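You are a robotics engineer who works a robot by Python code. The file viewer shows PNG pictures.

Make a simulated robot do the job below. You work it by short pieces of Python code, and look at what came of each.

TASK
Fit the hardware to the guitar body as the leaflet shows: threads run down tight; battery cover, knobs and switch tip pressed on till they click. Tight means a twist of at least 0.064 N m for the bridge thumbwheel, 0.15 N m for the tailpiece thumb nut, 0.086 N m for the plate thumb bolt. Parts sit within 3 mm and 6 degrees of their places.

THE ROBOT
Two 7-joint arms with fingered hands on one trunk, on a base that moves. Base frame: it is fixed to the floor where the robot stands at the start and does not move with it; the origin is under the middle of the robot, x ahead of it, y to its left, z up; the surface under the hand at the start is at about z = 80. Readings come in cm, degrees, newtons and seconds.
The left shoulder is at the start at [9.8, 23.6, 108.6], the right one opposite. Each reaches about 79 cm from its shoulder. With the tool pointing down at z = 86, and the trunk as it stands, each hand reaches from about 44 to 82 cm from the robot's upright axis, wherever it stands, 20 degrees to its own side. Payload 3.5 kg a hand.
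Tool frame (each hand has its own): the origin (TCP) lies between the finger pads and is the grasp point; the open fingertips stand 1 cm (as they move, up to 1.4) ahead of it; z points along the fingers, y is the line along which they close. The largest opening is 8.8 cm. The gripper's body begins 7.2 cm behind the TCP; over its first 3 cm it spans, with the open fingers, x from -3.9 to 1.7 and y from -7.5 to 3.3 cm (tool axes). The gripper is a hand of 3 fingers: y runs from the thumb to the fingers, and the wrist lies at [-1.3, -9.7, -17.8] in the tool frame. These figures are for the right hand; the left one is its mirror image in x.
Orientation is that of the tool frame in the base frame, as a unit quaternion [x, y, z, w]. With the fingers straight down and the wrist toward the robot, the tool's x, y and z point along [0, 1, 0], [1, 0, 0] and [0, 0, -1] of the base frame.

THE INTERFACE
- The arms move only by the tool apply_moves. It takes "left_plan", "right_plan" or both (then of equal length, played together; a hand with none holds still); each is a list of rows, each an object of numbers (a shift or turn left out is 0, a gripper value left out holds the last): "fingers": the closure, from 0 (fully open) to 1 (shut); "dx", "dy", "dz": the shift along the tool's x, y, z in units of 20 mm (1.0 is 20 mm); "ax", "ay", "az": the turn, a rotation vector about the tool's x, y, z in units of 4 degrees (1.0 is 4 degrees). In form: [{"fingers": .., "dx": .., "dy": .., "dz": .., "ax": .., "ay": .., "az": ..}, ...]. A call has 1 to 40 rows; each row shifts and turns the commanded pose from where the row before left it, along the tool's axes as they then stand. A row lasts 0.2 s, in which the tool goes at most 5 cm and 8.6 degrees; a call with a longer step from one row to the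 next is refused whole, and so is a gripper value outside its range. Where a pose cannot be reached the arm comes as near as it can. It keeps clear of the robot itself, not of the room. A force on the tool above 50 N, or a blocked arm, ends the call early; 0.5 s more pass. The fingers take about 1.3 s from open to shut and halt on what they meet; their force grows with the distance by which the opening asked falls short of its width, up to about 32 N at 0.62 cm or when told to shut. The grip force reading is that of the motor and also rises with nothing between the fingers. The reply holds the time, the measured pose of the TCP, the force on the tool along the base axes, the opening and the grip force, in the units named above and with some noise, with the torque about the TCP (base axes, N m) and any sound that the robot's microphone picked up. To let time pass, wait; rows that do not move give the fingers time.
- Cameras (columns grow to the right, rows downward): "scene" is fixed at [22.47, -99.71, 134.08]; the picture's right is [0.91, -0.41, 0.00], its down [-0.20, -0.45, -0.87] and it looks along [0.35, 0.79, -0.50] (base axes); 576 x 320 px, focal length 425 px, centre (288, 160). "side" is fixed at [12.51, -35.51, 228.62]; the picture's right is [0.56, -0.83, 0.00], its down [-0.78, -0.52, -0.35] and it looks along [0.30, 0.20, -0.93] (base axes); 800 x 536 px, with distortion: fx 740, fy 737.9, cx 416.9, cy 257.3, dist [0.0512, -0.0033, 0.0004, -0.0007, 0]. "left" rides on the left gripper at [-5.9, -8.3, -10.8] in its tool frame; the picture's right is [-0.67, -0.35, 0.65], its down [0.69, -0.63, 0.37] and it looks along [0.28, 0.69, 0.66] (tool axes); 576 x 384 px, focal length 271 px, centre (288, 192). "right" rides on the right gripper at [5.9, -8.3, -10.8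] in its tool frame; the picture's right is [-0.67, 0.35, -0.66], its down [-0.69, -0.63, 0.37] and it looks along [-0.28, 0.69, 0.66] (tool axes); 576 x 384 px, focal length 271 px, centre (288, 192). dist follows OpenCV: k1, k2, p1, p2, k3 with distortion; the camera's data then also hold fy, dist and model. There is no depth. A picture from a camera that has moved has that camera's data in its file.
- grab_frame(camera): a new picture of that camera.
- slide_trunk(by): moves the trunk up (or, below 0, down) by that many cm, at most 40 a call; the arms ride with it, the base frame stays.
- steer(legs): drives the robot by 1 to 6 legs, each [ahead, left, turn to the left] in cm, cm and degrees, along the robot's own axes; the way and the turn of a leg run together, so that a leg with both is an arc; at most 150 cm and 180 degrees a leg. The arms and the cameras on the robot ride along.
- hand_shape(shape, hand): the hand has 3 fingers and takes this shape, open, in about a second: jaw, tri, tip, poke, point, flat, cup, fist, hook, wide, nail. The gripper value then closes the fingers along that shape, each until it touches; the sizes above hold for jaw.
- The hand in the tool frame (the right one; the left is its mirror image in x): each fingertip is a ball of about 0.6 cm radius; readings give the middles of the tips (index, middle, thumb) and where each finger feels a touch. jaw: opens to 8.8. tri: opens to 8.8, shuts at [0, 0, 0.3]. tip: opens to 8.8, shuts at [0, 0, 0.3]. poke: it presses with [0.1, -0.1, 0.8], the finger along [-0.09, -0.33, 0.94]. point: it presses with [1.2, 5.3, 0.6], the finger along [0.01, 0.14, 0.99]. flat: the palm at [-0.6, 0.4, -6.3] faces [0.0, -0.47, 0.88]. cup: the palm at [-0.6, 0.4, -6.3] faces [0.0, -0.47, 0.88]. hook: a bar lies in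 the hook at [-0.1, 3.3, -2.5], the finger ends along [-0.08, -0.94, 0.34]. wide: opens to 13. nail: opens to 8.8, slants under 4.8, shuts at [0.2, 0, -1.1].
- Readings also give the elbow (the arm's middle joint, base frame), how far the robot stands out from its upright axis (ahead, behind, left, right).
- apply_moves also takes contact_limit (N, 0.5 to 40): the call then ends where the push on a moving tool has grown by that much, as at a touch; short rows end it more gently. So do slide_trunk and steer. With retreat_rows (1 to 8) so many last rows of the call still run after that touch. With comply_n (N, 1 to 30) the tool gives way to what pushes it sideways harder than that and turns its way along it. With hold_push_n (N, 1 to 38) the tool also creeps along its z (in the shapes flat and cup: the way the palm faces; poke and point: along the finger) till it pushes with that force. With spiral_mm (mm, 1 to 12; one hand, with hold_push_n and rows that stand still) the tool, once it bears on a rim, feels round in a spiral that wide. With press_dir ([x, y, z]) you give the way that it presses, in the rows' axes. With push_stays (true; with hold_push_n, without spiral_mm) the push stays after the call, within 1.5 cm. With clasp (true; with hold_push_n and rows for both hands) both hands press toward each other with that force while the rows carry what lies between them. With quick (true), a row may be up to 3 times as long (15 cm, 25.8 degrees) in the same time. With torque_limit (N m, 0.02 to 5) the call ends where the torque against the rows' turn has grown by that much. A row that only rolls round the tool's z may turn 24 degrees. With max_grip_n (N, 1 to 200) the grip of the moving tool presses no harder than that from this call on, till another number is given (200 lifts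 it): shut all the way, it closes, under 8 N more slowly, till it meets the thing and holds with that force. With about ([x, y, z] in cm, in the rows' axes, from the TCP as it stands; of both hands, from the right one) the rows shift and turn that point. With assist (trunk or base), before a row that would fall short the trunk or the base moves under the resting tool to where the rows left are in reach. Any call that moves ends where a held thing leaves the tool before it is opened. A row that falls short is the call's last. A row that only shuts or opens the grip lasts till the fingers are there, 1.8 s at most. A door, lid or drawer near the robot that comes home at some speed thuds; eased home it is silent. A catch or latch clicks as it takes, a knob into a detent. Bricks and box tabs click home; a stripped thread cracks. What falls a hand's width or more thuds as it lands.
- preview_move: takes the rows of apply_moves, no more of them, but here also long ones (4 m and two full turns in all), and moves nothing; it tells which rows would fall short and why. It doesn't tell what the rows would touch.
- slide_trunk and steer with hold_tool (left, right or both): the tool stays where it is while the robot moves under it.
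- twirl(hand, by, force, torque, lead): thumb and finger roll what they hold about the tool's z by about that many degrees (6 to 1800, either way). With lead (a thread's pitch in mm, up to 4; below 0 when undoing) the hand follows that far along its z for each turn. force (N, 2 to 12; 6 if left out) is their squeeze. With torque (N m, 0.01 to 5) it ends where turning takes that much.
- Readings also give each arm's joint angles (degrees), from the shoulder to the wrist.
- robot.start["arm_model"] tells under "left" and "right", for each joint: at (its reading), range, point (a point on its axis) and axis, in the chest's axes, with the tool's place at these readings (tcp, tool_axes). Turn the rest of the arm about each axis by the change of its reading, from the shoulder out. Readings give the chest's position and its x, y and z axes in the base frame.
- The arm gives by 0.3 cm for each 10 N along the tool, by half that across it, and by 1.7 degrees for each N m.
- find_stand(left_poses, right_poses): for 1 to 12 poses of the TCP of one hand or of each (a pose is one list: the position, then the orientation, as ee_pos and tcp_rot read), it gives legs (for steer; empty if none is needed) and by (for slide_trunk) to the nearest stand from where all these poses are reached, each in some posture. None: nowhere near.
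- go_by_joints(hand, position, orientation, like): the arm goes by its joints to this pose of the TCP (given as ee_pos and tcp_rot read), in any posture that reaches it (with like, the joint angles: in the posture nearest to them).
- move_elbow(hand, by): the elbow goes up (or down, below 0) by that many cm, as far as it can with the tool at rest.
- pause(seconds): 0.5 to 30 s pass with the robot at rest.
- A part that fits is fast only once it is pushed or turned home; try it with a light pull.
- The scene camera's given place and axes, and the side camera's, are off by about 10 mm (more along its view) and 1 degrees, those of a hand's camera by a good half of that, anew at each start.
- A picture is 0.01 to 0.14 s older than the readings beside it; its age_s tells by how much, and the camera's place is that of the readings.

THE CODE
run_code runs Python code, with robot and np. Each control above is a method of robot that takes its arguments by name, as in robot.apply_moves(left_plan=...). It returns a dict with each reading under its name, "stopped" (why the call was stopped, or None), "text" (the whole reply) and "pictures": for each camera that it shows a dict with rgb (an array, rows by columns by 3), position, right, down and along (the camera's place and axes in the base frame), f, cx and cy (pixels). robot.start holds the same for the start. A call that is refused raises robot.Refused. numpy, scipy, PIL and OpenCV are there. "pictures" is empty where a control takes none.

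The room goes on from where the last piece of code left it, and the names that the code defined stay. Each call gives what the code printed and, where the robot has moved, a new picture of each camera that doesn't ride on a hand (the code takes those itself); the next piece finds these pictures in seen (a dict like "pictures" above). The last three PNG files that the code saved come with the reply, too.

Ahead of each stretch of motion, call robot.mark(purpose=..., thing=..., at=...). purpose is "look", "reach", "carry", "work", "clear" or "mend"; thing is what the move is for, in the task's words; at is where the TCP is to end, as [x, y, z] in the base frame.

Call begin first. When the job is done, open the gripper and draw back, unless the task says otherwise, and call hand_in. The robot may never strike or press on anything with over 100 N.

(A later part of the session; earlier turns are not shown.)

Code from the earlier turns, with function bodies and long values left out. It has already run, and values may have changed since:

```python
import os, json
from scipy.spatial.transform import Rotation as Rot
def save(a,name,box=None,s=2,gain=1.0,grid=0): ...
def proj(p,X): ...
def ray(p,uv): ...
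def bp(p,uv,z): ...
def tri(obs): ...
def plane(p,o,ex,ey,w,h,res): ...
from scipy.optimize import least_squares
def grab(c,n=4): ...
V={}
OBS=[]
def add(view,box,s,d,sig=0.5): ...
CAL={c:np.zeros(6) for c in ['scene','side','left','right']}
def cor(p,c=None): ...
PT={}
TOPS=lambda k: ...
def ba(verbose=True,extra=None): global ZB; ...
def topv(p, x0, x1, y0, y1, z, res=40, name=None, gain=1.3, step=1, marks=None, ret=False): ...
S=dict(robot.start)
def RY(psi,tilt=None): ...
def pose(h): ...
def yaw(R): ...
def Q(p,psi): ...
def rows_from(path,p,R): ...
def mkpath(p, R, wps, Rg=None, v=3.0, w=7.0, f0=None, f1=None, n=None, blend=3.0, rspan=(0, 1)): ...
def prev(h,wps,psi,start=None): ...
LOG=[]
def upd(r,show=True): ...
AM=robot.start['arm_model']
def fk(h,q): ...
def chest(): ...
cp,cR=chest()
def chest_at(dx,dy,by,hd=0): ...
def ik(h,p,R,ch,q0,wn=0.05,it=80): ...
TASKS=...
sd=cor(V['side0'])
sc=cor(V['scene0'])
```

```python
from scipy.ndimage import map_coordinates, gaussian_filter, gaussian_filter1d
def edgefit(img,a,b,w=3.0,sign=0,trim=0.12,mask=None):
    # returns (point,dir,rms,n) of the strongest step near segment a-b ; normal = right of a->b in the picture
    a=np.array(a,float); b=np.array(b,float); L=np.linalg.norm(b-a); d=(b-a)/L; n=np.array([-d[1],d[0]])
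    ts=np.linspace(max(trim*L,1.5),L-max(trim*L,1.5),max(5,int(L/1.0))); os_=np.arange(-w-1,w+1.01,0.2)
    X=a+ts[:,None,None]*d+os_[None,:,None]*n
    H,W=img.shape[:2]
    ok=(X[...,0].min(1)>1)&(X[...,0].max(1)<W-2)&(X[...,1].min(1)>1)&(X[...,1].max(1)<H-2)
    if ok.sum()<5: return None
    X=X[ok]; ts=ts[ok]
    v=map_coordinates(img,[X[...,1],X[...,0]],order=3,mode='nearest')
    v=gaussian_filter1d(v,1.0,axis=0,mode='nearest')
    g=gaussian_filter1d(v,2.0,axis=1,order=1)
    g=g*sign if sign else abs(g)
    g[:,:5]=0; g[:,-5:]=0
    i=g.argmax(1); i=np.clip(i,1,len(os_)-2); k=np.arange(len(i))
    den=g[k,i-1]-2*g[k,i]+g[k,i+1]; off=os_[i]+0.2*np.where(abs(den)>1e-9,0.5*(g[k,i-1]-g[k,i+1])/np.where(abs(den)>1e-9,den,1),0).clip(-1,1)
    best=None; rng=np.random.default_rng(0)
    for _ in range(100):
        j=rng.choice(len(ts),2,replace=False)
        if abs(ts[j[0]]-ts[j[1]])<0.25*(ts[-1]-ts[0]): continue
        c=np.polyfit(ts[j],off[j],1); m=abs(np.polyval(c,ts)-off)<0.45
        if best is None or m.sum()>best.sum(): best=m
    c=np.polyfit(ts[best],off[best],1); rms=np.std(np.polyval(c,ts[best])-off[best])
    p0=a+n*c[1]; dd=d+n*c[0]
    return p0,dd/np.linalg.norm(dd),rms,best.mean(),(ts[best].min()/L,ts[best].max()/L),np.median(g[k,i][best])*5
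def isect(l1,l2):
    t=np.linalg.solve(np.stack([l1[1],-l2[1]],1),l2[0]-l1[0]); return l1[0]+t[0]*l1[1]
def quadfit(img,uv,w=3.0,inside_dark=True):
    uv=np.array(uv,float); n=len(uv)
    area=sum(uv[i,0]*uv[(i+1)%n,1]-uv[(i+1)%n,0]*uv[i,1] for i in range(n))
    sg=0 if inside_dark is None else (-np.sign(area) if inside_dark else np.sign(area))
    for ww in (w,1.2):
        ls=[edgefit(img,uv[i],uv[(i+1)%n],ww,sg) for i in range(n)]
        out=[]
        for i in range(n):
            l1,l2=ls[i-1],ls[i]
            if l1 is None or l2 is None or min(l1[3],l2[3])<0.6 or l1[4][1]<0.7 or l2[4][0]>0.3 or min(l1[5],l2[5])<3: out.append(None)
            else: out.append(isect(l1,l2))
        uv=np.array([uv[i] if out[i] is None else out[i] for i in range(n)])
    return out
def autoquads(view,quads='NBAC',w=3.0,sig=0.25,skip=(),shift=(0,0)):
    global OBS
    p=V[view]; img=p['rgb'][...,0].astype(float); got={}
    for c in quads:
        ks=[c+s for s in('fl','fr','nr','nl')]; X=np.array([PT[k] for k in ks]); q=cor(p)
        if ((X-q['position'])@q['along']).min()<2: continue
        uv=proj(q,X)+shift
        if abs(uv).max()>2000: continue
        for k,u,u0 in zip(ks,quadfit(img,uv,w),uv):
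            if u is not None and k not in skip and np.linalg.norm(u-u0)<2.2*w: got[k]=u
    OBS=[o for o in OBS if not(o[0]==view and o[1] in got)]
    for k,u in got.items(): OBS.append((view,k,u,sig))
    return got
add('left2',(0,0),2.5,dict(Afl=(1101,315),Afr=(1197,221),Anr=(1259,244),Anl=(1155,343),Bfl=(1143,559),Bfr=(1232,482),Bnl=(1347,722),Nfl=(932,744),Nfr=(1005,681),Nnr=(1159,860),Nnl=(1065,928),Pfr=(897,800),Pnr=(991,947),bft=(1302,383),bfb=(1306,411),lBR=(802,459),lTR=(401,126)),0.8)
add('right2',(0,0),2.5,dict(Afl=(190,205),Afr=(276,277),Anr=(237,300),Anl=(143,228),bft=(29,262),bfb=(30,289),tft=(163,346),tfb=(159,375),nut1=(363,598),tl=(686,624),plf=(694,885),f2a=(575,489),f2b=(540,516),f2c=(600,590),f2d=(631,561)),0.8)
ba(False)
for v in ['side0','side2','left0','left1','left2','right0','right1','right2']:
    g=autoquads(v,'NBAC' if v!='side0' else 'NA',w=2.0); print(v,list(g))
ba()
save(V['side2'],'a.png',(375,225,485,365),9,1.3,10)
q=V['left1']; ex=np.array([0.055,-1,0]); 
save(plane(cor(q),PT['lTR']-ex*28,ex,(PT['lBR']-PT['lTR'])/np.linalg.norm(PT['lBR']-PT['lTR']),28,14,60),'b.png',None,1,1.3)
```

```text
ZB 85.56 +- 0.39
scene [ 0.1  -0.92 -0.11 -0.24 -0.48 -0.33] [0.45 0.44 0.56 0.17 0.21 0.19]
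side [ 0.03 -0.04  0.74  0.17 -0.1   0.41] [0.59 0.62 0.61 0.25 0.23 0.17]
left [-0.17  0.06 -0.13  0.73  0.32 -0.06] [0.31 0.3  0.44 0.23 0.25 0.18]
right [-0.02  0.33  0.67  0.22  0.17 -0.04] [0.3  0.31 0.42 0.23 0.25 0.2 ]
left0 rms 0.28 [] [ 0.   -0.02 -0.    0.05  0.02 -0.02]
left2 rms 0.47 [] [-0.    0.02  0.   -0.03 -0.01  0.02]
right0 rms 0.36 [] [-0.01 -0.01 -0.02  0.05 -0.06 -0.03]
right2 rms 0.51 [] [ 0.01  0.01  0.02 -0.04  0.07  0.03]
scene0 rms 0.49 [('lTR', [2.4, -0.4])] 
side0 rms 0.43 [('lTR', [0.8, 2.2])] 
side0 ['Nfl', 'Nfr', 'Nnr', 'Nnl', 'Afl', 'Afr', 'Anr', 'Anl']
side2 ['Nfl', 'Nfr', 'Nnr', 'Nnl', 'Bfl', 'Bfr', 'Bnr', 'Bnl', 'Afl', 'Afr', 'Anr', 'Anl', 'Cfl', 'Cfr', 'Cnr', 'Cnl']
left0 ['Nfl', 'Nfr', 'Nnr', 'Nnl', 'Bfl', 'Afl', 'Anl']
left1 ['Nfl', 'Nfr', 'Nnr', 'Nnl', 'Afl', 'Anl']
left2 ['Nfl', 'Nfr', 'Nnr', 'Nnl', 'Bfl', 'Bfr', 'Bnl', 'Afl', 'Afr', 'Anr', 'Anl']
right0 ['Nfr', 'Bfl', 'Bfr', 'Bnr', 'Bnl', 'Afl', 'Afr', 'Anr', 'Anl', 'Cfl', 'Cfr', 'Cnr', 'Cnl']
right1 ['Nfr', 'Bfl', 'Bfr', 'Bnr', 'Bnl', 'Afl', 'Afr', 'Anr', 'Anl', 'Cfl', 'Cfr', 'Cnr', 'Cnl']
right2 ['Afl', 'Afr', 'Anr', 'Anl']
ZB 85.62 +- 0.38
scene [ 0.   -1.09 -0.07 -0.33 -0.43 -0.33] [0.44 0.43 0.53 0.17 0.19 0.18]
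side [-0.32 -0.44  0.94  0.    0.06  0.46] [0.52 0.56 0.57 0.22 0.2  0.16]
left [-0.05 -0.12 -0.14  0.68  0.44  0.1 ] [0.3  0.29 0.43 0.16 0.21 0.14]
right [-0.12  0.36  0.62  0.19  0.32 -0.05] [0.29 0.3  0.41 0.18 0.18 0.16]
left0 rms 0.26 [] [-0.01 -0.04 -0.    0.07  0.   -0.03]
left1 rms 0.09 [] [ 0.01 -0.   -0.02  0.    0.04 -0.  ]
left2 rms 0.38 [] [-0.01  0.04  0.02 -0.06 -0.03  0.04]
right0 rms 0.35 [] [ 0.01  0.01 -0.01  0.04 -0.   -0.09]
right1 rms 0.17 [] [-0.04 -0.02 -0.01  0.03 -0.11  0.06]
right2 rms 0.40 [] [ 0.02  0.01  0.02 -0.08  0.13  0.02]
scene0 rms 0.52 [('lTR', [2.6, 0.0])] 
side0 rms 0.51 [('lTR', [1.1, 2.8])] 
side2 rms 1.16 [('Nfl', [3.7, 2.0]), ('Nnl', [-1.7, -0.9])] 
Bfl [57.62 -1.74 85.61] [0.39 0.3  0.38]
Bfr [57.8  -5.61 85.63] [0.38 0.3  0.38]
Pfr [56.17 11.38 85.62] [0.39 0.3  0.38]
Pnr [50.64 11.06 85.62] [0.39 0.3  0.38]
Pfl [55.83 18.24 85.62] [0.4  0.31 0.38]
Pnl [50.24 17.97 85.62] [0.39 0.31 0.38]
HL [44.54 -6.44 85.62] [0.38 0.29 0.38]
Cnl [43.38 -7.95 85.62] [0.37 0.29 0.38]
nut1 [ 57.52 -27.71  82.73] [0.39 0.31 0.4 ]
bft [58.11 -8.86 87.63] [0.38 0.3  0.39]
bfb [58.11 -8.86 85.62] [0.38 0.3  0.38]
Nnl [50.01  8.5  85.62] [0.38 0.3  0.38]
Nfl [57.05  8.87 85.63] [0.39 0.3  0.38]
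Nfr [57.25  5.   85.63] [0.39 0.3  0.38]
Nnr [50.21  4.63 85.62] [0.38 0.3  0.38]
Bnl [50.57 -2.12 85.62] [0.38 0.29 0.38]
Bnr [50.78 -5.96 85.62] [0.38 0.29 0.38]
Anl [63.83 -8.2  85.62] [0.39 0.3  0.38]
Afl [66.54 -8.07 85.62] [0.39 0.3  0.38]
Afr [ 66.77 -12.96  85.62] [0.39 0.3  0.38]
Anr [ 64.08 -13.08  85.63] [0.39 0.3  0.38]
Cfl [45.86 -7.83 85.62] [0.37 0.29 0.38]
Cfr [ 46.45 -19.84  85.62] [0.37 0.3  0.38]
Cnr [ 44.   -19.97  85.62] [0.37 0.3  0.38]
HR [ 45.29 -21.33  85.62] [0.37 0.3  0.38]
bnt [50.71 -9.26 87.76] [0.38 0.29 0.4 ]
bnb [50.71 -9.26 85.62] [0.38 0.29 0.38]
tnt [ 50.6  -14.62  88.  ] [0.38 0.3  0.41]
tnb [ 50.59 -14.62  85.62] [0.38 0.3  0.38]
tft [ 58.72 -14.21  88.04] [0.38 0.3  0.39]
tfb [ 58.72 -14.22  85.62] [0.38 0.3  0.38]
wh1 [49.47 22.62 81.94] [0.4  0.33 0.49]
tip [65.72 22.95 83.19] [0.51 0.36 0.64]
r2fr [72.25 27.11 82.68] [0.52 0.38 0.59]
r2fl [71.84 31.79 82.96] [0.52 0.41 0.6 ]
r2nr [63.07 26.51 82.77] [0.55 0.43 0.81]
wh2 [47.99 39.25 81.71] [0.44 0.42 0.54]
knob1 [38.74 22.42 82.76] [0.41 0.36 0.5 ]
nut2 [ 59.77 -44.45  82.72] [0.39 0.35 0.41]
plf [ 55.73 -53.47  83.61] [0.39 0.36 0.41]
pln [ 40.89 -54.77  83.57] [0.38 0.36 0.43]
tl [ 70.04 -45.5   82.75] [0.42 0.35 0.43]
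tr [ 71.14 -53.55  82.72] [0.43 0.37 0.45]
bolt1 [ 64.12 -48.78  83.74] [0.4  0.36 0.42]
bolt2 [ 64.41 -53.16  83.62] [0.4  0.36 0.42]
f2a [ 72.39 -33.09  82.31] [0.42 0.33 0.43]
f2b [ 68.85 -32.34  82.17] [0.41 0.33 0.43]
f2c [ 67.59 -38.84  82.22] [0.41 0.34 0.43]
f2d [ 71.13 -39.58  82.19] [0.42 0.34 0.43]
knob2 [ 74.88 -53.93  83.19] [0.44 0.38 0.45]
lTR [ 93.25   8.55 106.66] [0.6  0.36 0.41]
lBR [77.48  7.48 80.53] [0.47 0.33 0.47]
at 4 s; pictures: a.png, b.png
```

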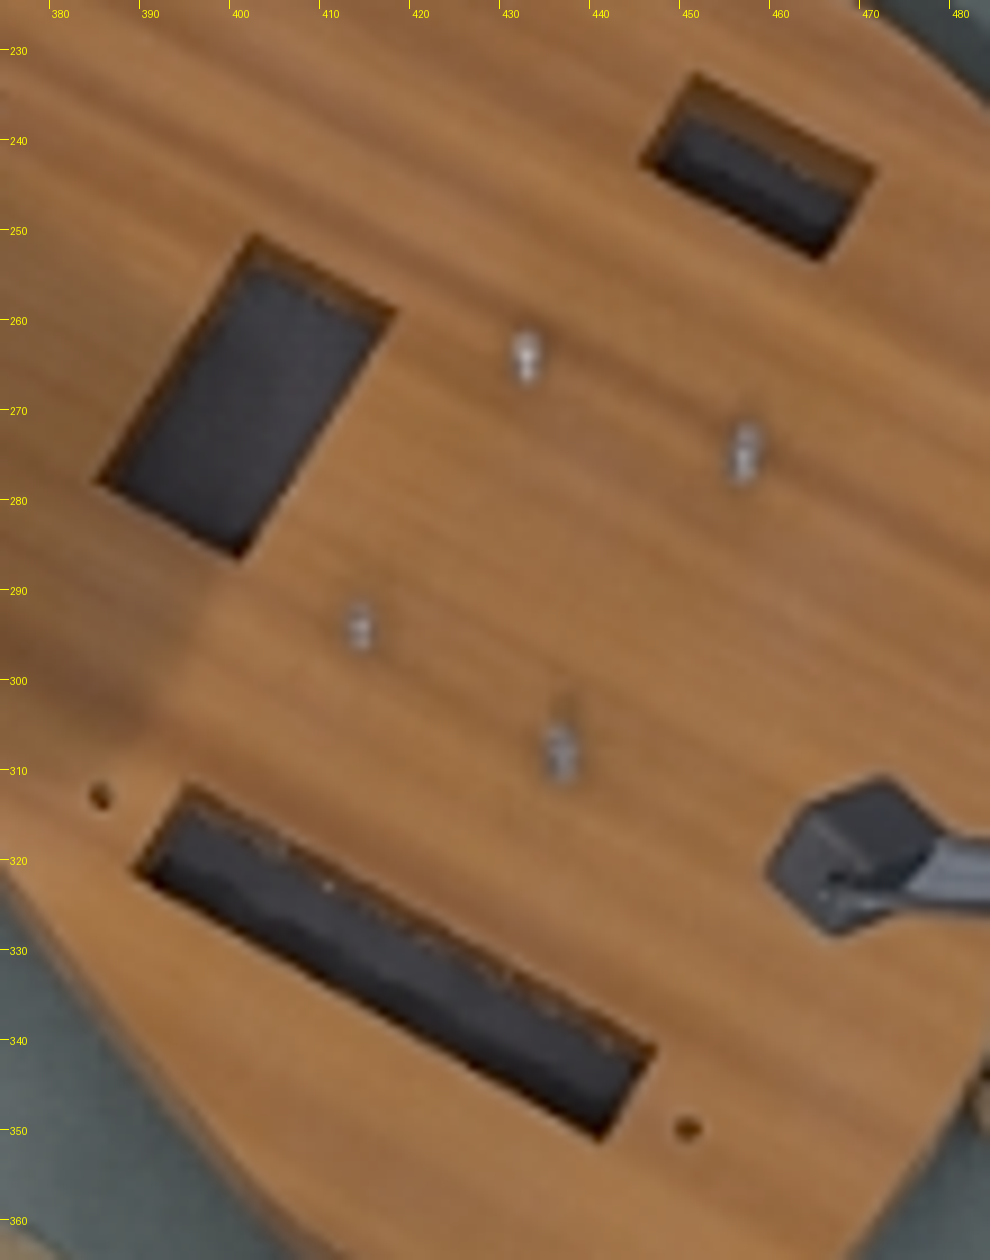

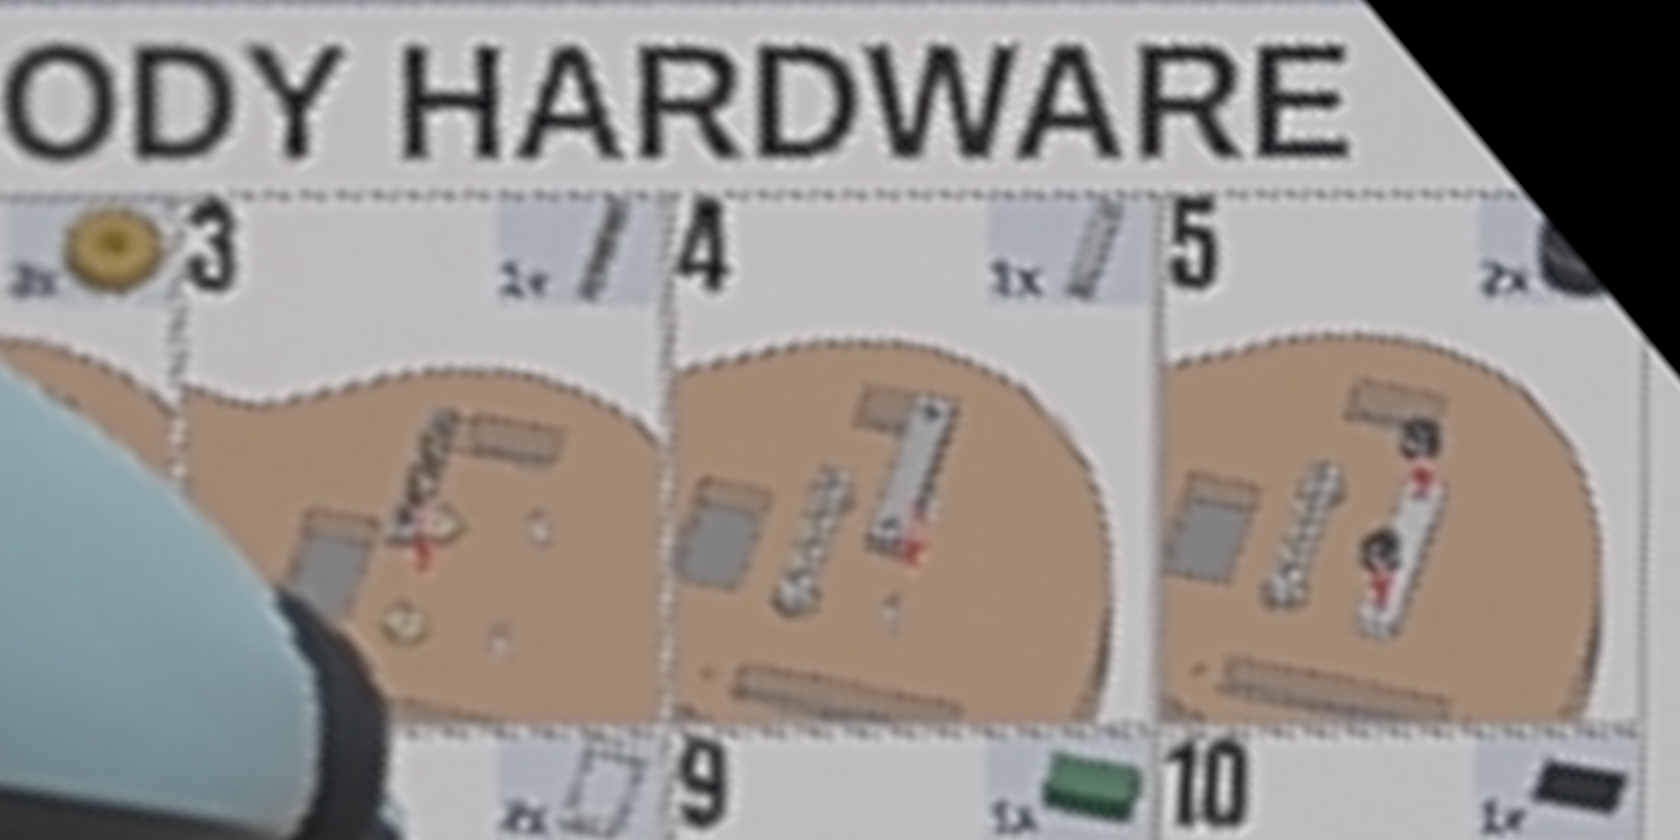

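```python
OBS=[o for o in OBS if not(o[0]=='side2' and o[1][0]=='N')]
add('side2',(375,225),9,dict(HL=(100,797),HR=(688,1129),bft=(527,340),bfb=(527,372),bnt=(360,615),bnb=(360,638),tft=(746,436),tfb=(743,472),tnt=(561,734),tnb=(562,770)),0.5)
CMD={}
def brief(h):
    p,R=pose(h)
    print(h,'t=%.1f'%S['time_s'],'pos',p,'yaw %.1f'%yaw(R),'tilt',np.degrees(R[:2,2]).round(1),'F',S[h+'_contact_force'],'T',S[h+'_wrist_torque'],'w',S[h+'_gripper_width'],'grip',S[h+'_finger_force'],'tips',S[h+'_fingertips'],'q',S[h+'_joint angles'],'el',S[h+'_elbow'])
KNOWN=('time_s','left_','right_','trunk travel','robot x','stands out','chest ','stops so far')
def extra(r):
    for l in r['text'].split('\n'):
        if not l.startswith(KNOWN) or any(w in l.split(':')[0] for w in('touch','mean','feel')): print('  >>',l)
def cpose(h): return CMD.get(h) or pose(h)
def run(paths,check=False,**kw):
    plans={h+'_plan':rows_from(pa,*cpose(h)) for h,pa in paths.items()}
    if check:
        pr=robot.preview_move(**plans)
        if not pr['text'].startswith('every row is in reach'):
            print('NOT MOVED:',pr['text']); raise RuntimeError('out of reach')
    r=upd(robot.apply_moves(**plans,**kw))
    for h,pa in paths.items():
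        if r['stopped'] or any(k in kw for k in('hold_push_n','comply_n')) or 'short' in r['text']: CMD.pop(h,None)
        else: CMD[h]=(pa[-1][0],pa[-1][1])
        brief(h)
    extra(r); return r
def go(h,wps,psi=None,f=None,v=3.5,w=7.5,n=None,blend=3.0,rspan=(0,1),R=None,check=True,**kw):
    p,R0=cpose(h)
    if np.ndim(wps)==1: wps=[wps]
    Rg=R if R is not None else (RY(psi) if psi is not None else R0)
    return run({h:mkpath(p,R0,wps,Rg,v,w,f1=f,n=n,blend=blend,rspan=rspan)},check,**kw)
STAND=1
NV=[2]
def look(*cams,n=4):
    NV[0]+=1; out=[]
    for c in cams:
        k=c+str(NV[0]); V[k]=grab(c,n); V[k]['stand']=STAND; V[k]['S']=dict(S); out.append(k)
    print('views',out); return out if len(out)>1 else out[0]
for k in V: V[k]['stand']=1 if k.endswith('2') else 0
robot.mark(purpose='reach',thing='bridge thumbwheel',at=[49.5,22.6,82])
r=upd(robot.slide_trunk(by=-5)); extra(r); brief('left'); brief('right'); print(S['trunk travel left (down, up)'],S['chest position'])
a,b=look('left','right')
if not r['stopped']:
    go('left',[(50.5,20,94),(49.5,22.6,89)],-30,f=0.55)
    c=look('left')
    save(V[c],'l.png',None,2.5,1.3,20)
```

```text
left t=5.1 pos [55.97  5.57 97.25] yaw 0.2 tilt [-0.6  0.6] F [0.3, 0.1, 0.2] T [-0.01, -0.01, -0.04] w 8.73 grip 0.1 tips [[-0.12, 4.91, 0.14], [0.74, -0.29, -3.95], [-0.04, -5.03, 0.13]] q [108.3, 78.9, -58.6, 122.9, 113.0, -107.8, 104.1] el [35.2, 32.83, 109.14]
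right t=5.1 pos [ 51.41 -31.32 105.57] yaw 0.0 tilt [-0.6  0.2] F [-0.5, 0.0, -0.2] T [0.01, -0.02, -0.02] w 8.77 grip 0.1 tips [[0.48, 4.88, 0.22], [-0.88, 5.0, 0.32], [0.0, -5.08, 0.11]] q [128.1, 82.8, -64.3, 121.6, -124.3, 114.2, -148.4] el [32.12, -58.17, 114.48]
[-9.5, 35.9] [10.46, -13.09, 100.46]
views ['left3', 'right3']
left t=7.1 pos [49.71 22.82 88.74] yaw -30.0 tilt [ 0.1 -0.4] F [0.4, -0.4, -0.6] T [0.0, -0.02, 0.03] w 4.08 grip 0.0 tips [[-0.13, 2.59, -1.16], [0.74, -0.29, -3.95], [0.0, -2.58, -1.12]] q [82.3, 122.4, -65.2, 125.9, 126.5, -47.7, 5.8] el [14.62, 38.6, 112.19]
  >> left joints allow a turn about the tool's z of: [50.0, -90.0]
views ['left4']
at 7 s; pictures: scene, side, l.png
```

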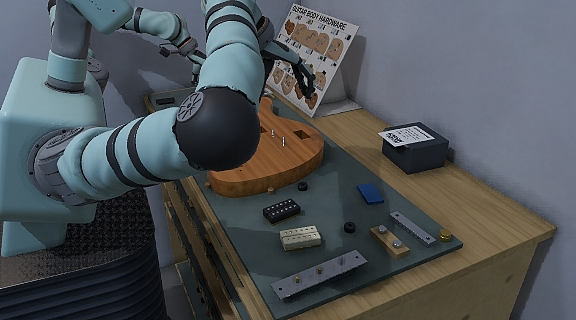

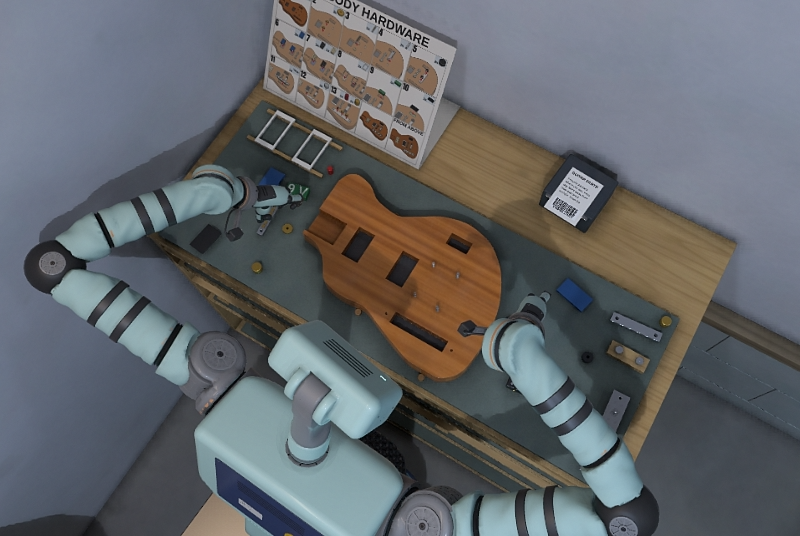

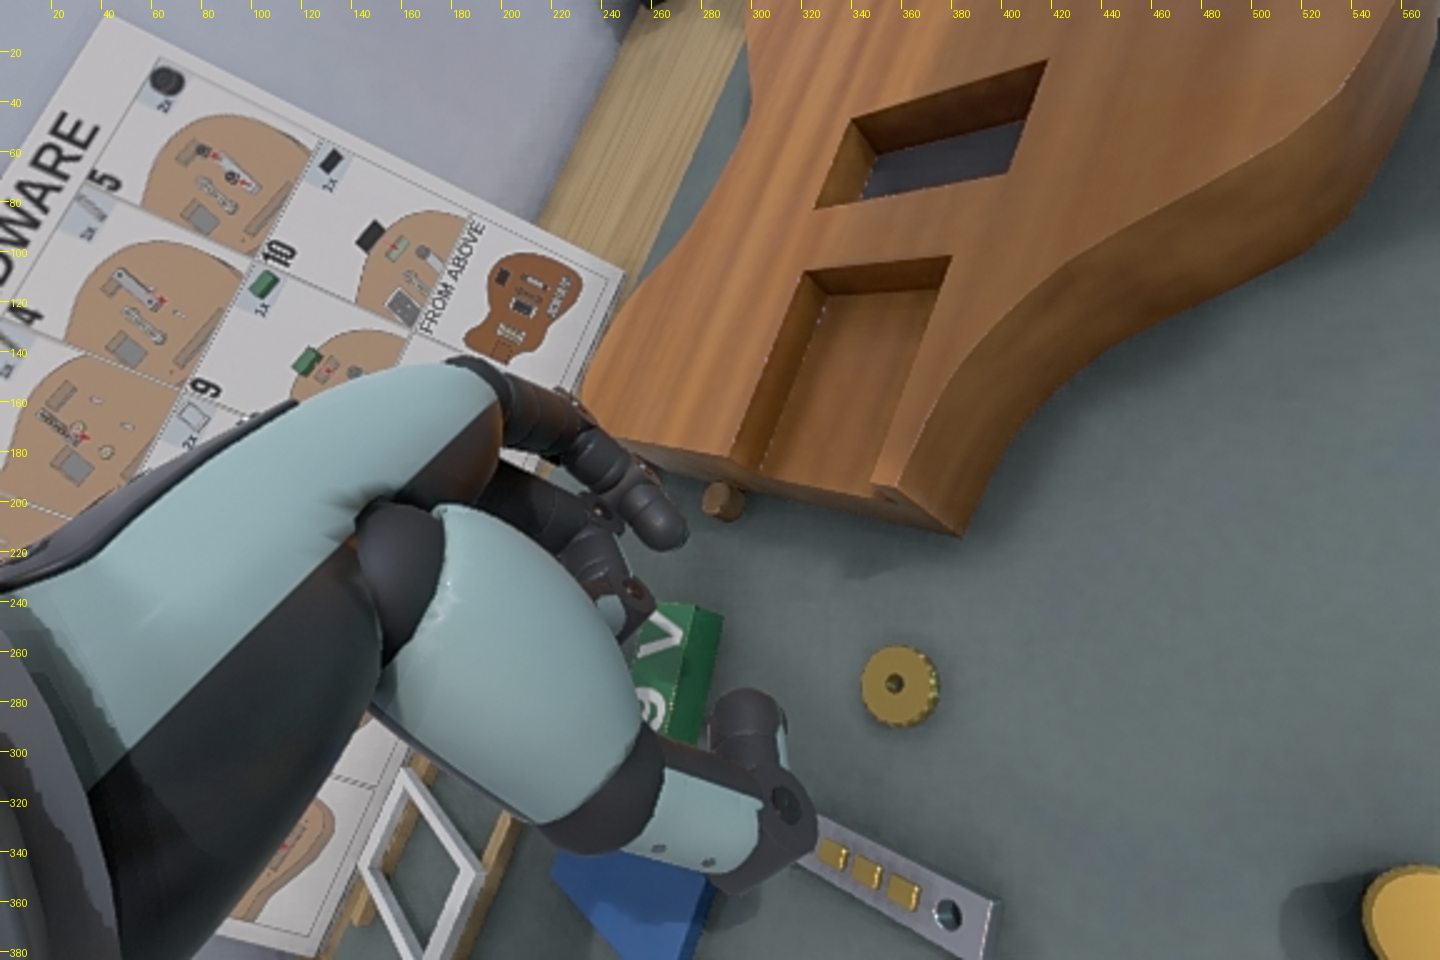

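```python
V['left0']['S']=V['right0']['S']=robot.start
V['left1']['S']=V['right1']['S']=LOG[1]
V['left2']['S']=V['right2']['S']=LOG[2]
for k in sorted(V):
    h=V[k]['cam']
    if h in('left','right'):
        s=V[k]['S']; p=np.array(s[h+'_ee_pos']); R=Rot.from_quat(s[h+'_tcp_rot']).as_matrix()
        print(k,R.T@(V[k]['position']-p),np.round(R.T@V[k]['right'],3).tolist(),np.round(R.T@V[k]['along'],3).tolist())
print(open('now.json').read()[:600]); print(os.listdir('pics')[:5])
save(V['left4'],'a.png',(230,180,410,384),7,1.5,10)
save(V['left3'],'b.png',None,2.5,1.3,20)
save(V['right3'],'c.png',None,2.5,1.3,20)
```

```text
left0 [ -5.71  -8.37 -10.72] [-0.671, -0.349, 0.654] [0.286, 0.692, 0.662]
left1 [ -5.9   -8.3  -10.65] [-0.67, -0.348, 0.655] [0.284, 0.696, 0.66]
left2 [ -5.88  -8.37 -10.89] [-0.671, -0.349, 0.655] [0.283, 0.695, 0.661]
left3 [ -5.78  -8.29 -10.81] [-0.669, -0.349, 0.656] [0.284, 0.695, 0.66]
left4 [ -6.01  -8.47 -10.86] [-0.669, -0.348, 0.657] [0.287, 0.694, 0.66]
right0 [  5.7   -8.27 -11.  ] [-0.672, 0.348, -0.653] [-0.285, 0.693, 0.662]
right1 [  5.71  -8.38 -10.94] [-0.669, 0.348, -0.657] [-0.287, 0.694, 0.66]
right2 [  5.91  -8.5  -10.96] [-0.669, 0.348, -0.657] [-0.285, 0.696, 0.659]
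right3 [  5.86  -8.35 -11.08] [-0.671, 0.349, -0.655] [-0.284, 0.695, 0.661]
{"scene": "pics/112_scene", "side": "pics/112_side"}
['001_scene.png', '090_right.png', '092_side.json', '012_side.png', '104_right.json']
at 7 s; pictures: a.png, b.png, c.png
```

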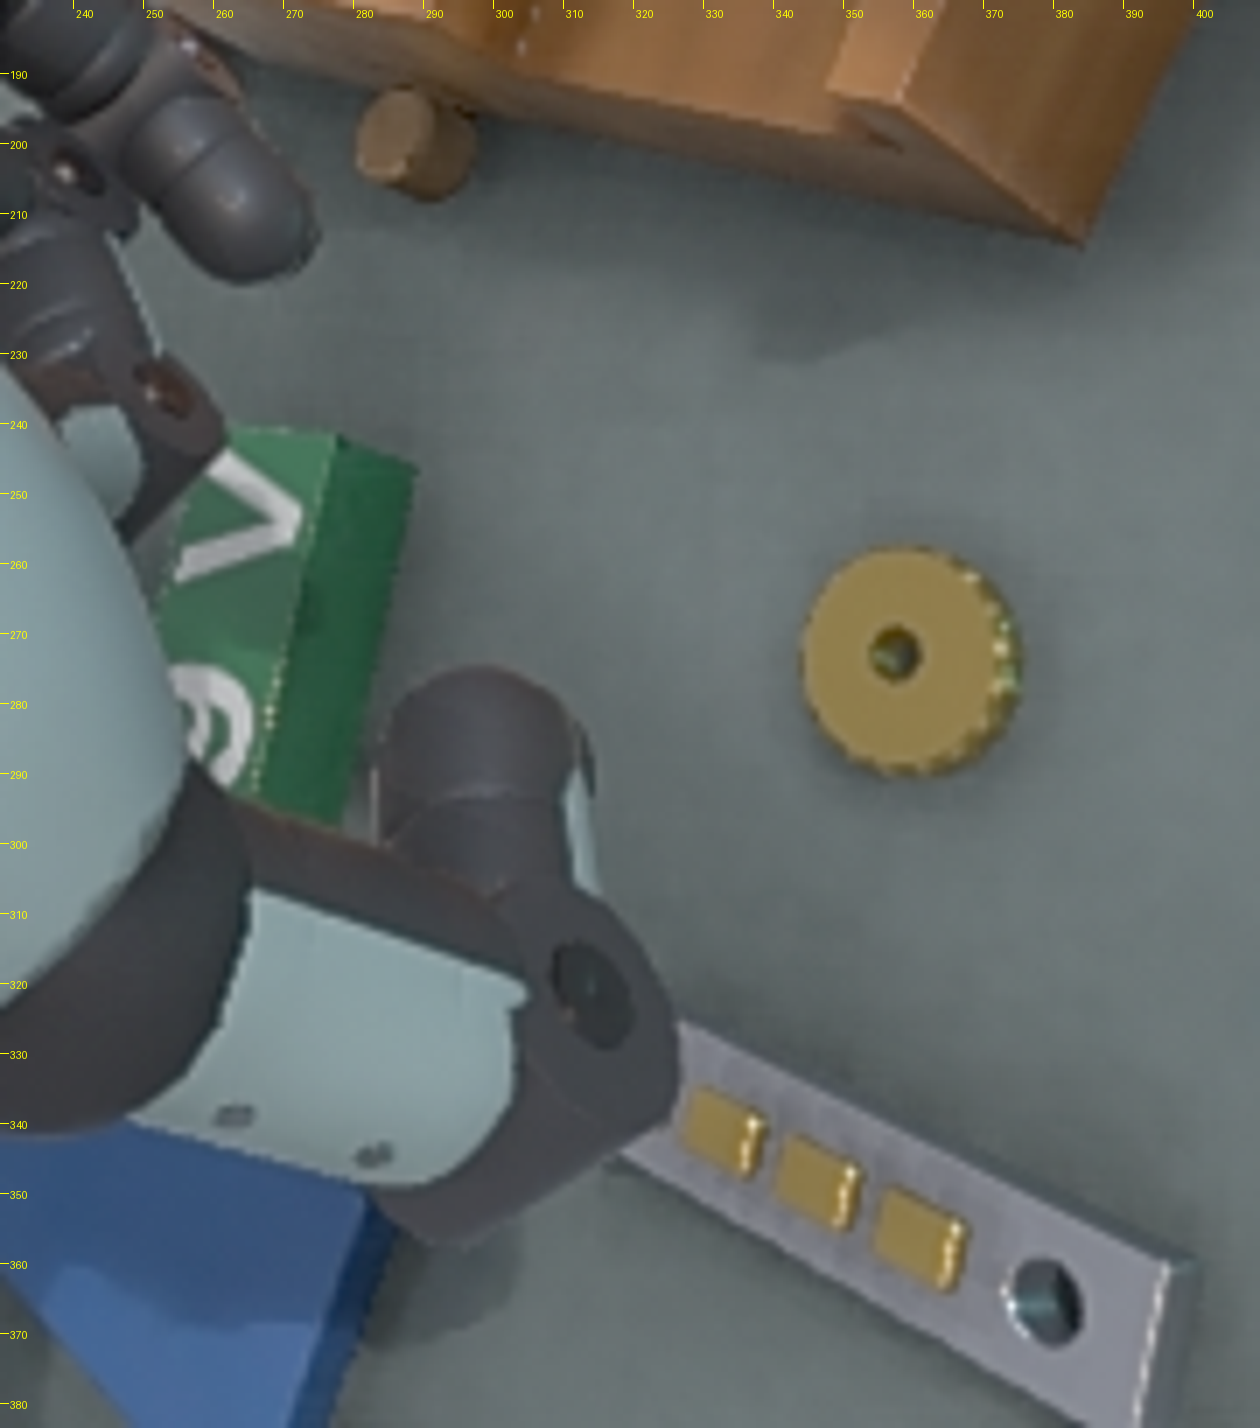

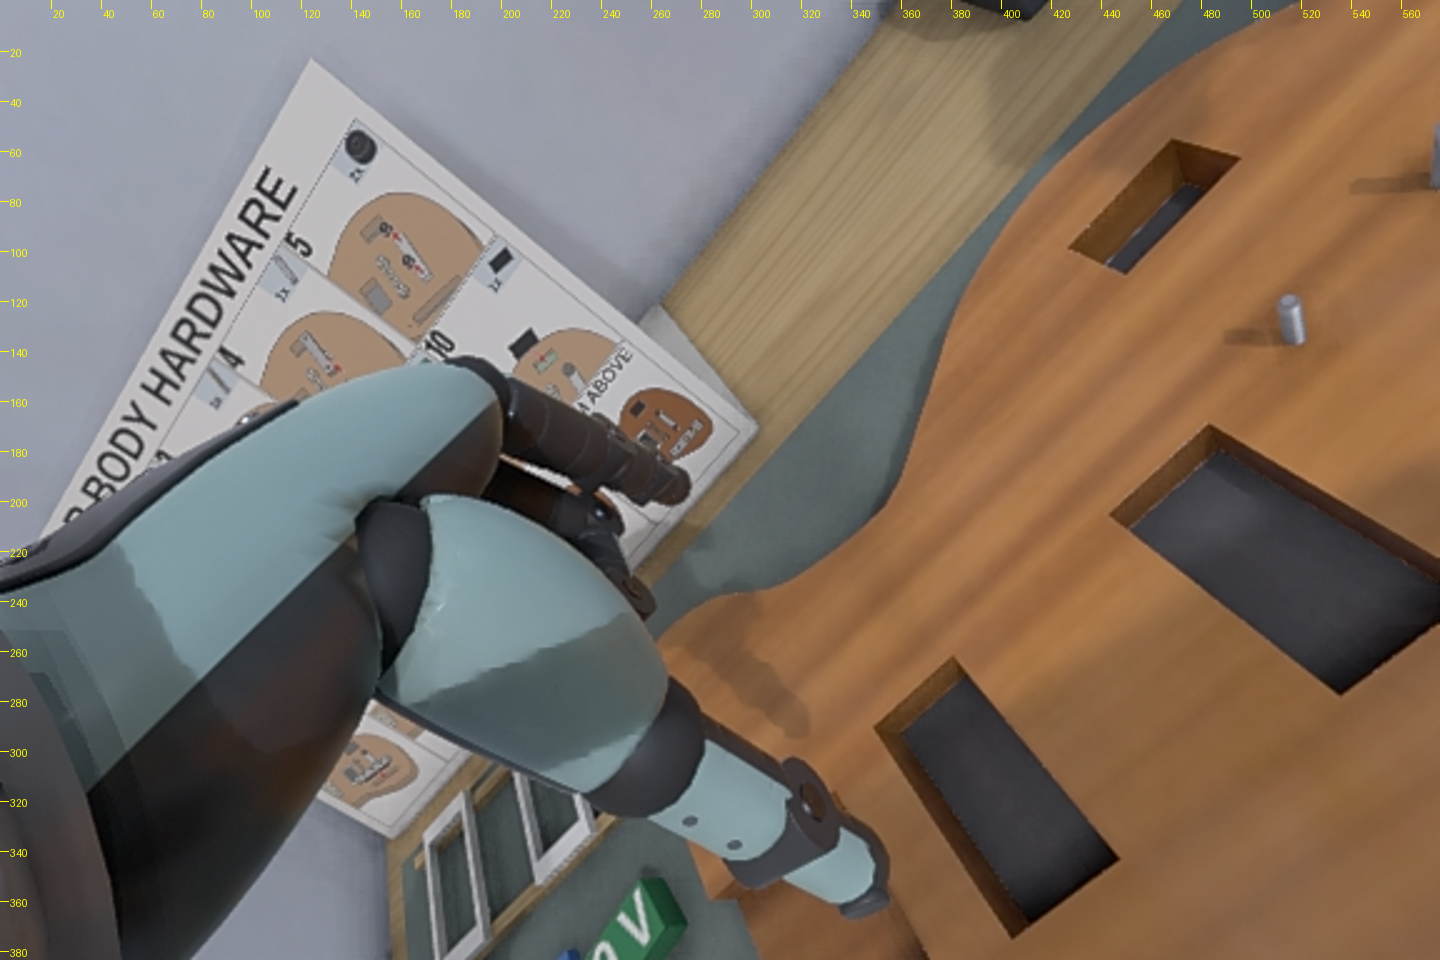

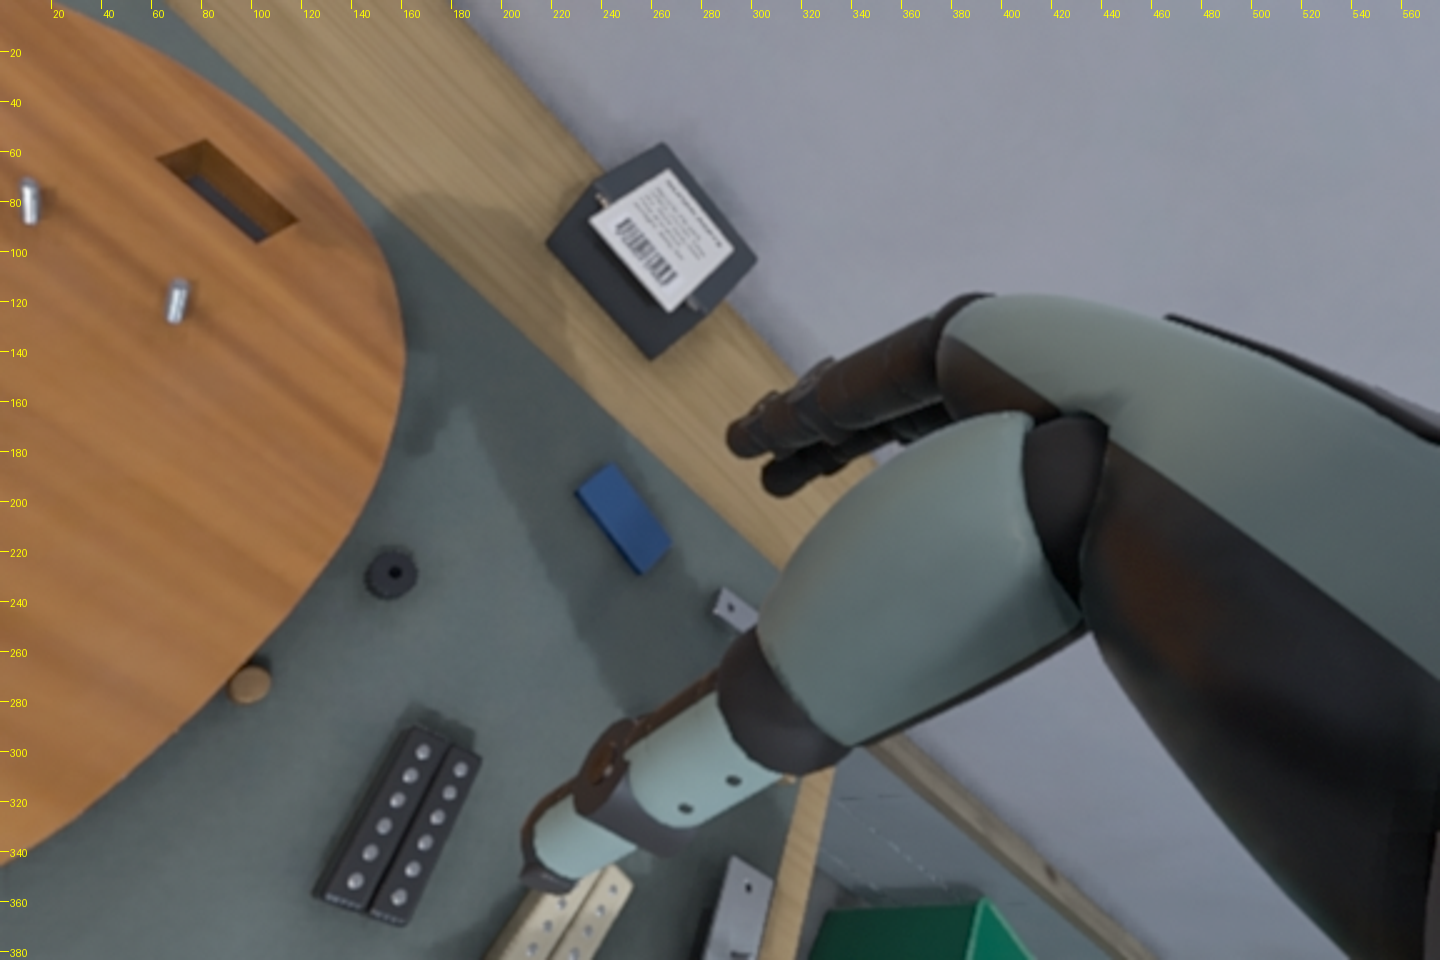

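```python
def _orth(r,a):
    r=np.array(r); a=np.array(a); M=np.stack([r,np.cross(a,r),a],1); U,_,Vt=np.linalg.svd(M); return U@Vt
MOUNT={'left':(np.array([-5.86,-8.34,-10.84]),_orth([-0.670,-0.3485,0.655],[0.285,0.694,0.6607])),
       'right':(np.array([5.86,-8.34,-10.84]),_orth([-0.670,0.3485,-0.655],[-0.285,0.694,0.6607]))}
def toolpose(p):
    t,M=MOUNT[p['cam']]; R=np.stack([p['right'],p['down'],p['along']],1)@M.T
    U,_,Vt=np.linalg.svd(R); R=U@Vt
    return p['position']-R@t,R
def here(h):
    p=robot.grab_frame(camera=h)['pictures'][h]; p=dict(p); p['cam']=h
    return toolpose(p)
print('right3',toolpose(V['right3'])[0],'now',here('right')[0],S['right_ee_pos'])
print('left4',toolpose(V['left4'])[0],yaw(toolpose(V['left4'])[1]))
TOBS=[]  # (view, tool point, uv, sigma)
def addtip(view,i,box,s,xy,sig=0.6):
    TOBS.append((view,np.array(V[view]['S'][V[view]['cam']+'_fingertips'][i]),np.array([box[0]+xy[0]/s-0.5,box[1]+xy[1]/s-0.5]),sig))
addtip('left4',0,(230,180),7,(250,212)); addtip('left4',2,(230,180),7,(480,762))
addtip('left0',0,(250,150),5,(109,190)); addtip('left0',1,(250,150),5,(47,265))
addtip('right0',0,(190,110),5,(546,325)); addtip('right0',1,(190,110),5,(614,403))
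add('left4',(230,180),7,dict(wh1=(896,654),brn=(1043,1301)),0.4)
add('left4',(0,0),2.5,dict(Nfl=(813,210),Nfr=(851,119),Nnr=(1048,59),Nnl=(1008,173),Pfr=(804,270),Pnr=(952,254),Pfl=(728,456),Pnl=(872,483),lBR=(624,271),r2fr=(404,768),r2nr=(487,873),r2fl=(356,866)),0.8)
add('side0',(140,90),5,dict(brn=(605,704)))
add('left3',(0,0),2.5,dict(bft=(1290,302),bfb=(1296,339),lBR=(760,428),lTR=(311,58)),0.7)
add('right3',(0,0),2.5,dict(bft=(28,184),bfb=(31,219),tft=(179,285),tfb=(175,318),nut1=(395,572),tl=(731,608),plf=(748,888),f2a=(612,462),f2b=(577,491),f2c=(642,573),f2d=(671,541)),0.8)
STO={}
def stand_fix(p,o):
    if o is None: return p
    q=dict(p); Rz=Rot.from_euler('z',o[2],degrees=True).as_matrix(); c=np.array([55,-5,0.])
    q['position']=Rz@(p['position']-c)+c+[o[0],o[1],0]
    for k in('right','down','along'): q[k]=Rz@p[k]
    return q
def cor(p,c=None,sto=None):
    if c is None: c=CAL[p['cam']]+p.get('dv',0)
    if sto is None: sto=STO
    if p['cam'] in('left','right'): p=stand_fix(p,sto.get(p.get('stand')))
    q=dict(p); M=np.stack([p['right'],p['down'],p['along']],1)
    q['position']=p['position']+M@c[:3]
    M=M@Rot.from_rotvec(np.radians(c[3:])).as_matrix()
    q['right'],q['down'],q['along']=M.T
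    return q
ZPRI=[]
def ba(verbose=True,show=None):
    global ZB
    from scipy.sparse import lil_matrix
    cams=list(CAL); cnt={}
    for v,k,uv,s in OBS: cnt.setdefault(k,[]).append((v,uv))
    names=[k for k in cnt if len(cnt[k])>=2 or TOPS(k)]
    for k in names:
        if k not in PT:
            PT[k]=tri([(cor(V[v]),uv) for v,uv in cnt[k]])[0] if len(cnt[k])>1 else bp(cor(V[cnt[k][0][0]]),cnt[k][0][1],85.5)
    idx={k:i for i,k in enumerate(names)}
    views=sorted({o[0] for o in OBS if o[1] in idx}); hv=[v for v in views if V[v]['cam'] in('left','right')]
    sts=sorted({V[v]['stand'] for v in hv}-{STAND})
    byv={v:[o for o in OBS if o[0]==v and o[1] in idx] for v in views}
    arr={v:(np.array([idx[o[1]] for o in byv[v]]),np.array([o[2] for o in byv[v]]),np.array([o[3] for o in byv[v]])) for v in views}
    top=[idx[k] for k in names if TOPS(k)]
    n1=25+6*len(hv); n0=n1+3*len(sts)
    tw=[]
    for v,tp,uv,sg in TOBS:
        p,R=toolpose(V[v]); tw.append(p+R@tp)
    def f(x,ret=False):
        C={c:x[6*i:6*i+6] for i,c in enumerate(cams)}; zb=x[24]; X=x[n0:].reshape(-1,3); res=[]; per={}
        sto={s:x[n1+3*i:n1+3*i+3] for i,s in enumerate(sts)}
        for v,(ii,uv,sg) in arr.items():
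            c=C[V[v]['cam']]
            if v in hv: j=hv.index(v); c=c+x[25+6*j:31+6*j]
            e=proj(cor(V[v],c,sto),X[ii])-uv; per[v]=e
            res.append((e/sg[:,None]).ravel())
        te=[]
        for (v,tp,uv,sg),w in zip(TOBS,tw):
            e=proj(cor(V[v],C[V[v]['cam']],{}),w)[0]-uv; te.append(e); res.append(e/sg)
        for c in cams:
            s=np.array([0.8,0.8,1.5,0.7,0.7,0.7]) if c in('scene','side') else np.array([0.4,0.4,0.7,0.4,0.4,0.4])
            res.append(C[c]/s)
        res.append(x[25:n1]/np.tile([0.02,0.02,0.02,0.03,0.03,0.03],len(hv)))
        res.append(x[n1:n0]/0.3)
        res.append((X[top,2]-zb)/0.02)
        for a in 'bt':
            for b in 'fn':
                if a+b+'t' in idx and a+b+'b' in idx: res.append((X[idx[a+b+'t'],:2]-X[idx[a+b+'b'],:2])/0.02)
        for fn in ZPRI: res.append(np.atleast_1d(fn(lambda k:X[idx[k]],zb)))
        if ret: return per,te
        return np.concatenate(res)
    x0=np.concatenate([np.concatenate([CAL[c] for c in cams]),[ZB],np.zeros(6*len(hv)+3*len(sts)),np.concatenate([PT[k] for k in names])])
    s=least_squares(f,x0,loss='soft_l1',f_scale=2.0,max_nfev=30,ftol=1e-5)
    for i,c in enumerate(cams): CAL[c]=s.x[6*i:6*i+6]
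    STO.clear(); STO.update({st:s.x[n1+3*i:n1+3*i+3] for i,st in enumerate(sts)})
    ZB=s.x[24]
    for k in names: PT[k]=s.x[n0:].reshape(-1,3)[idx[k]]
    cov=np.linalg.inv(s.jac.T@s.jac); sd=np.sqrt(np.diag(cov))
    per,te=f(s.x,True)
    print('ZB',round(ZB,2),'+-',round(sd[24],2),'stands',STO)
    for i,c in enumerate(cams): print(c,CAL[c],sd[6*i:6*i+6])
    print('tips',np.round(te,1).tolist())
    for v in per:
        e=np.linalg.norm(per[v],axis=1); print(v,'rms %.2f'%np.sqrt((e**2).mean()),[(byv[v][i][1],per[v][i].round(1).tolist()) for i in np.where(e>1.3)[0]], s.x[25+6*hv.index(v):31+6*hv.index(v)] if v in hv else '')
    for k in (names if verbose else (show or [])): print(k,PT[k],sd[n0+3*idx[k]:n0+3*idx[k]+3])
for v in ['left3','right3']: print(v,list(autoquads(v,'NBA',w=2.5)))
ba(False)
print(list(autoquads('left4','N',w=2.0)))
ba(False,['wh1','wh2','bft','bnt','brn','Nfl','nut1'])
```

```text
right3 [ 51.42 -31.3  105.81] now [ 51.62 -31.32 105.54] [51.63, -31.27, 105.44]
left4 [49.54 22.78 88.78] -29.96080863060179
left3 ['Nfl', 'Nfr', 'Nnr', 'Nnl', 'Bfl', 'Bfr', 'Bnl', 'Afl', 'Afr', 'Anr', 'Anl']
right3 ['Afl', 'Afr', 'Anr', 'Anl']
ZB 85.21 +- 0.06 stands {0: array([-0.11,  0.15,  0.07])}
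scene [ 0.66 -0.69 -0.87 -0.33 -0.59 -0.41] [0.32 0.29 0.29 0.16 0.16 0.16]
side [ 0.3   0.31 -0.15  0.28 -0.1   0.27] [0.47 0.52 0.22 0.2  0.18 0.1 ]
left [-0.22 -0.27  0.18  0.38  0.84 -0.08] [0.04 0.04 0.08 0.09 0.14 0.08]
right [ 0.17  0.53  0.89  0.3   0.24 -0.14] [0.06 0.06 0.1  0.16 0.14 0.07]
tips [[-0.8, -1.5], [0.2, 0.8], [0.0, 0.8], [1.0, -1.3], [0.2, 0.8], [-0.2, -0.6]]
left0 rms 0.78 [('r2fr', [-1.2, 0.6]), ('r2fl', [-1.4, 0.4]), ('r2nr', [-1.1, 0.9]), ('lBR', [0.4, -2.0])] [-0.01 -0.07 -0.01  0.05 -0.02 -0.02]
left1 rms 0.11 [] [ 0.03 -0.01 -0.02  0.02  0.05  0.01]
left2 rms 0.36 [] [ 0.    0.06 -0.   -0.04 -0.    0.02]
left3 rms 0.29 [] [-0.02  0.03  0.02 -0.05 -0.05 -0.01]
left4 rms 40.15 [('r2fr', [33.4, -71.6]), ('r2nr', [39.6, -88.0]), ('r2fl', [34.2, -76.5])] [ 0.   -0.01  0.02  0.02  0.02  0.  ]
right0 rms 0.40 [] [ 0.01 -0.   -0.01  0.03 -0.   -0.03]
right1 rms 0.22 [] [-0.05 -0.05 -0.02  0.04 -0.09  0.05]
right2 rms 0.41 [] [ 0.02  0.01  0.02 -0.03  0.07  0.  ]
right3 rms 0.32 [] [ 0.    0.02  0.01 -0.04  0.01 -0.02]
scene0 rms 0.53 [('lTR', [2.5, 0.7])] 
side0 rms 0.68 [('lTR', [1.1, 3.7])] 
side2 rms 0.23 [] 
['Nfl', 'Nfr', 'Nnr', 'Nnl']
ZB 85.22 +- 0.06 stands {0: array([-0.12,  0.14,  0.07])}
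scene [ 0.69 -0.69 -0.88 -0.32 -0.61 -0.43] [0.31 0.28 0.29 0.16 0.16 0.15]
side [ 0.3   0.36 -0.15  0.3  -0.1   0.25] [0.47 0.52 0.22 0.2  0.18 0.1 ]
left [-0.21 -0.27  0.16  0.39  0.79 -0.1 ] [0.04 0.04 0.08 0.08 0.13 0.08]
right [ 0.17  0.54  0.89  0.34  0.26 -0.14] [0.06 0.06 0.1  0.15 0.14 0.07]
tips [[-0.8, -1.5], [0.1, 0.7], [0.1, 0.8], [1.1, -1.3], [0.2, 0.8], [-0.2, -0.6]]
left0 rms 0.77 [('r2fl', [-1.4, 0.4]), ('r2nr', [-1.1, 0.9]), ('lBR', [0.4, -2.0])] [-0.01 -0.07 -0.01  0.05 -0.01 -0.02]
left1 rms 0.11 [] [ 0.03 -0.01 -0.02  0.02  0.05  0.01]
left2 rms 0.36 [] [ 0.01  0.06 -0.   -0.05  0.    0.02]
left3 rms 0.29 [] [-0.02  0.03  0.02 -0.05 -0.05 -0.01]
left4 rms 40.19 [('r2fr', [33.5, -71.7]), ('r2nr', [39.8, -87.9]), ('r2fl', [34.3, -76.6])] [-0.   -0.01  0.02  0.02  0.01 -0.  ]
right0 rms 0.40 [] [ 0.01 -0.   -0.01  0.04 -0.   -0.03]
right1 rms 0.22 [] [-0.05 -0.05 -0.02  0.04 -0.09  0.05]
right2 rms 0.41 [] [ 0.02  0.01  0.02 -0.03  0.07  0.  ]
right3 rms 0.32 [] [ 0.    0.02  0.01 -0.04  0.01 -0.02]
scene0 rms 0.52 [('lTR', [2.5, 0.6])] 
side0 rms 0.68 [('lTR', [1.1, 3.7])] 
side2 rms 0.23 [] 
wh1 [49.45 22.72 81.68] [0.07 0.04 0.12]
wh2 [48.   39.7  81.23] [0.15 0.25 0.36]
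bft [58.38 -8.96 87.26] [0.07 0.04 0.08]
bnt [50.9  -9.4  87.35] [0.07 0.05 0.14]
brn [45.65 26.71 82.7 ] [0.22 0.19 0.64]
Nfl [57.24  8.94 85.21] [0.05 0.03 0.06]
nut1 [ 57.85 -27.99  82.3 ] [0.11 0.07 0.15]
at 7 s; pictures: none, as the robot has not moved
```

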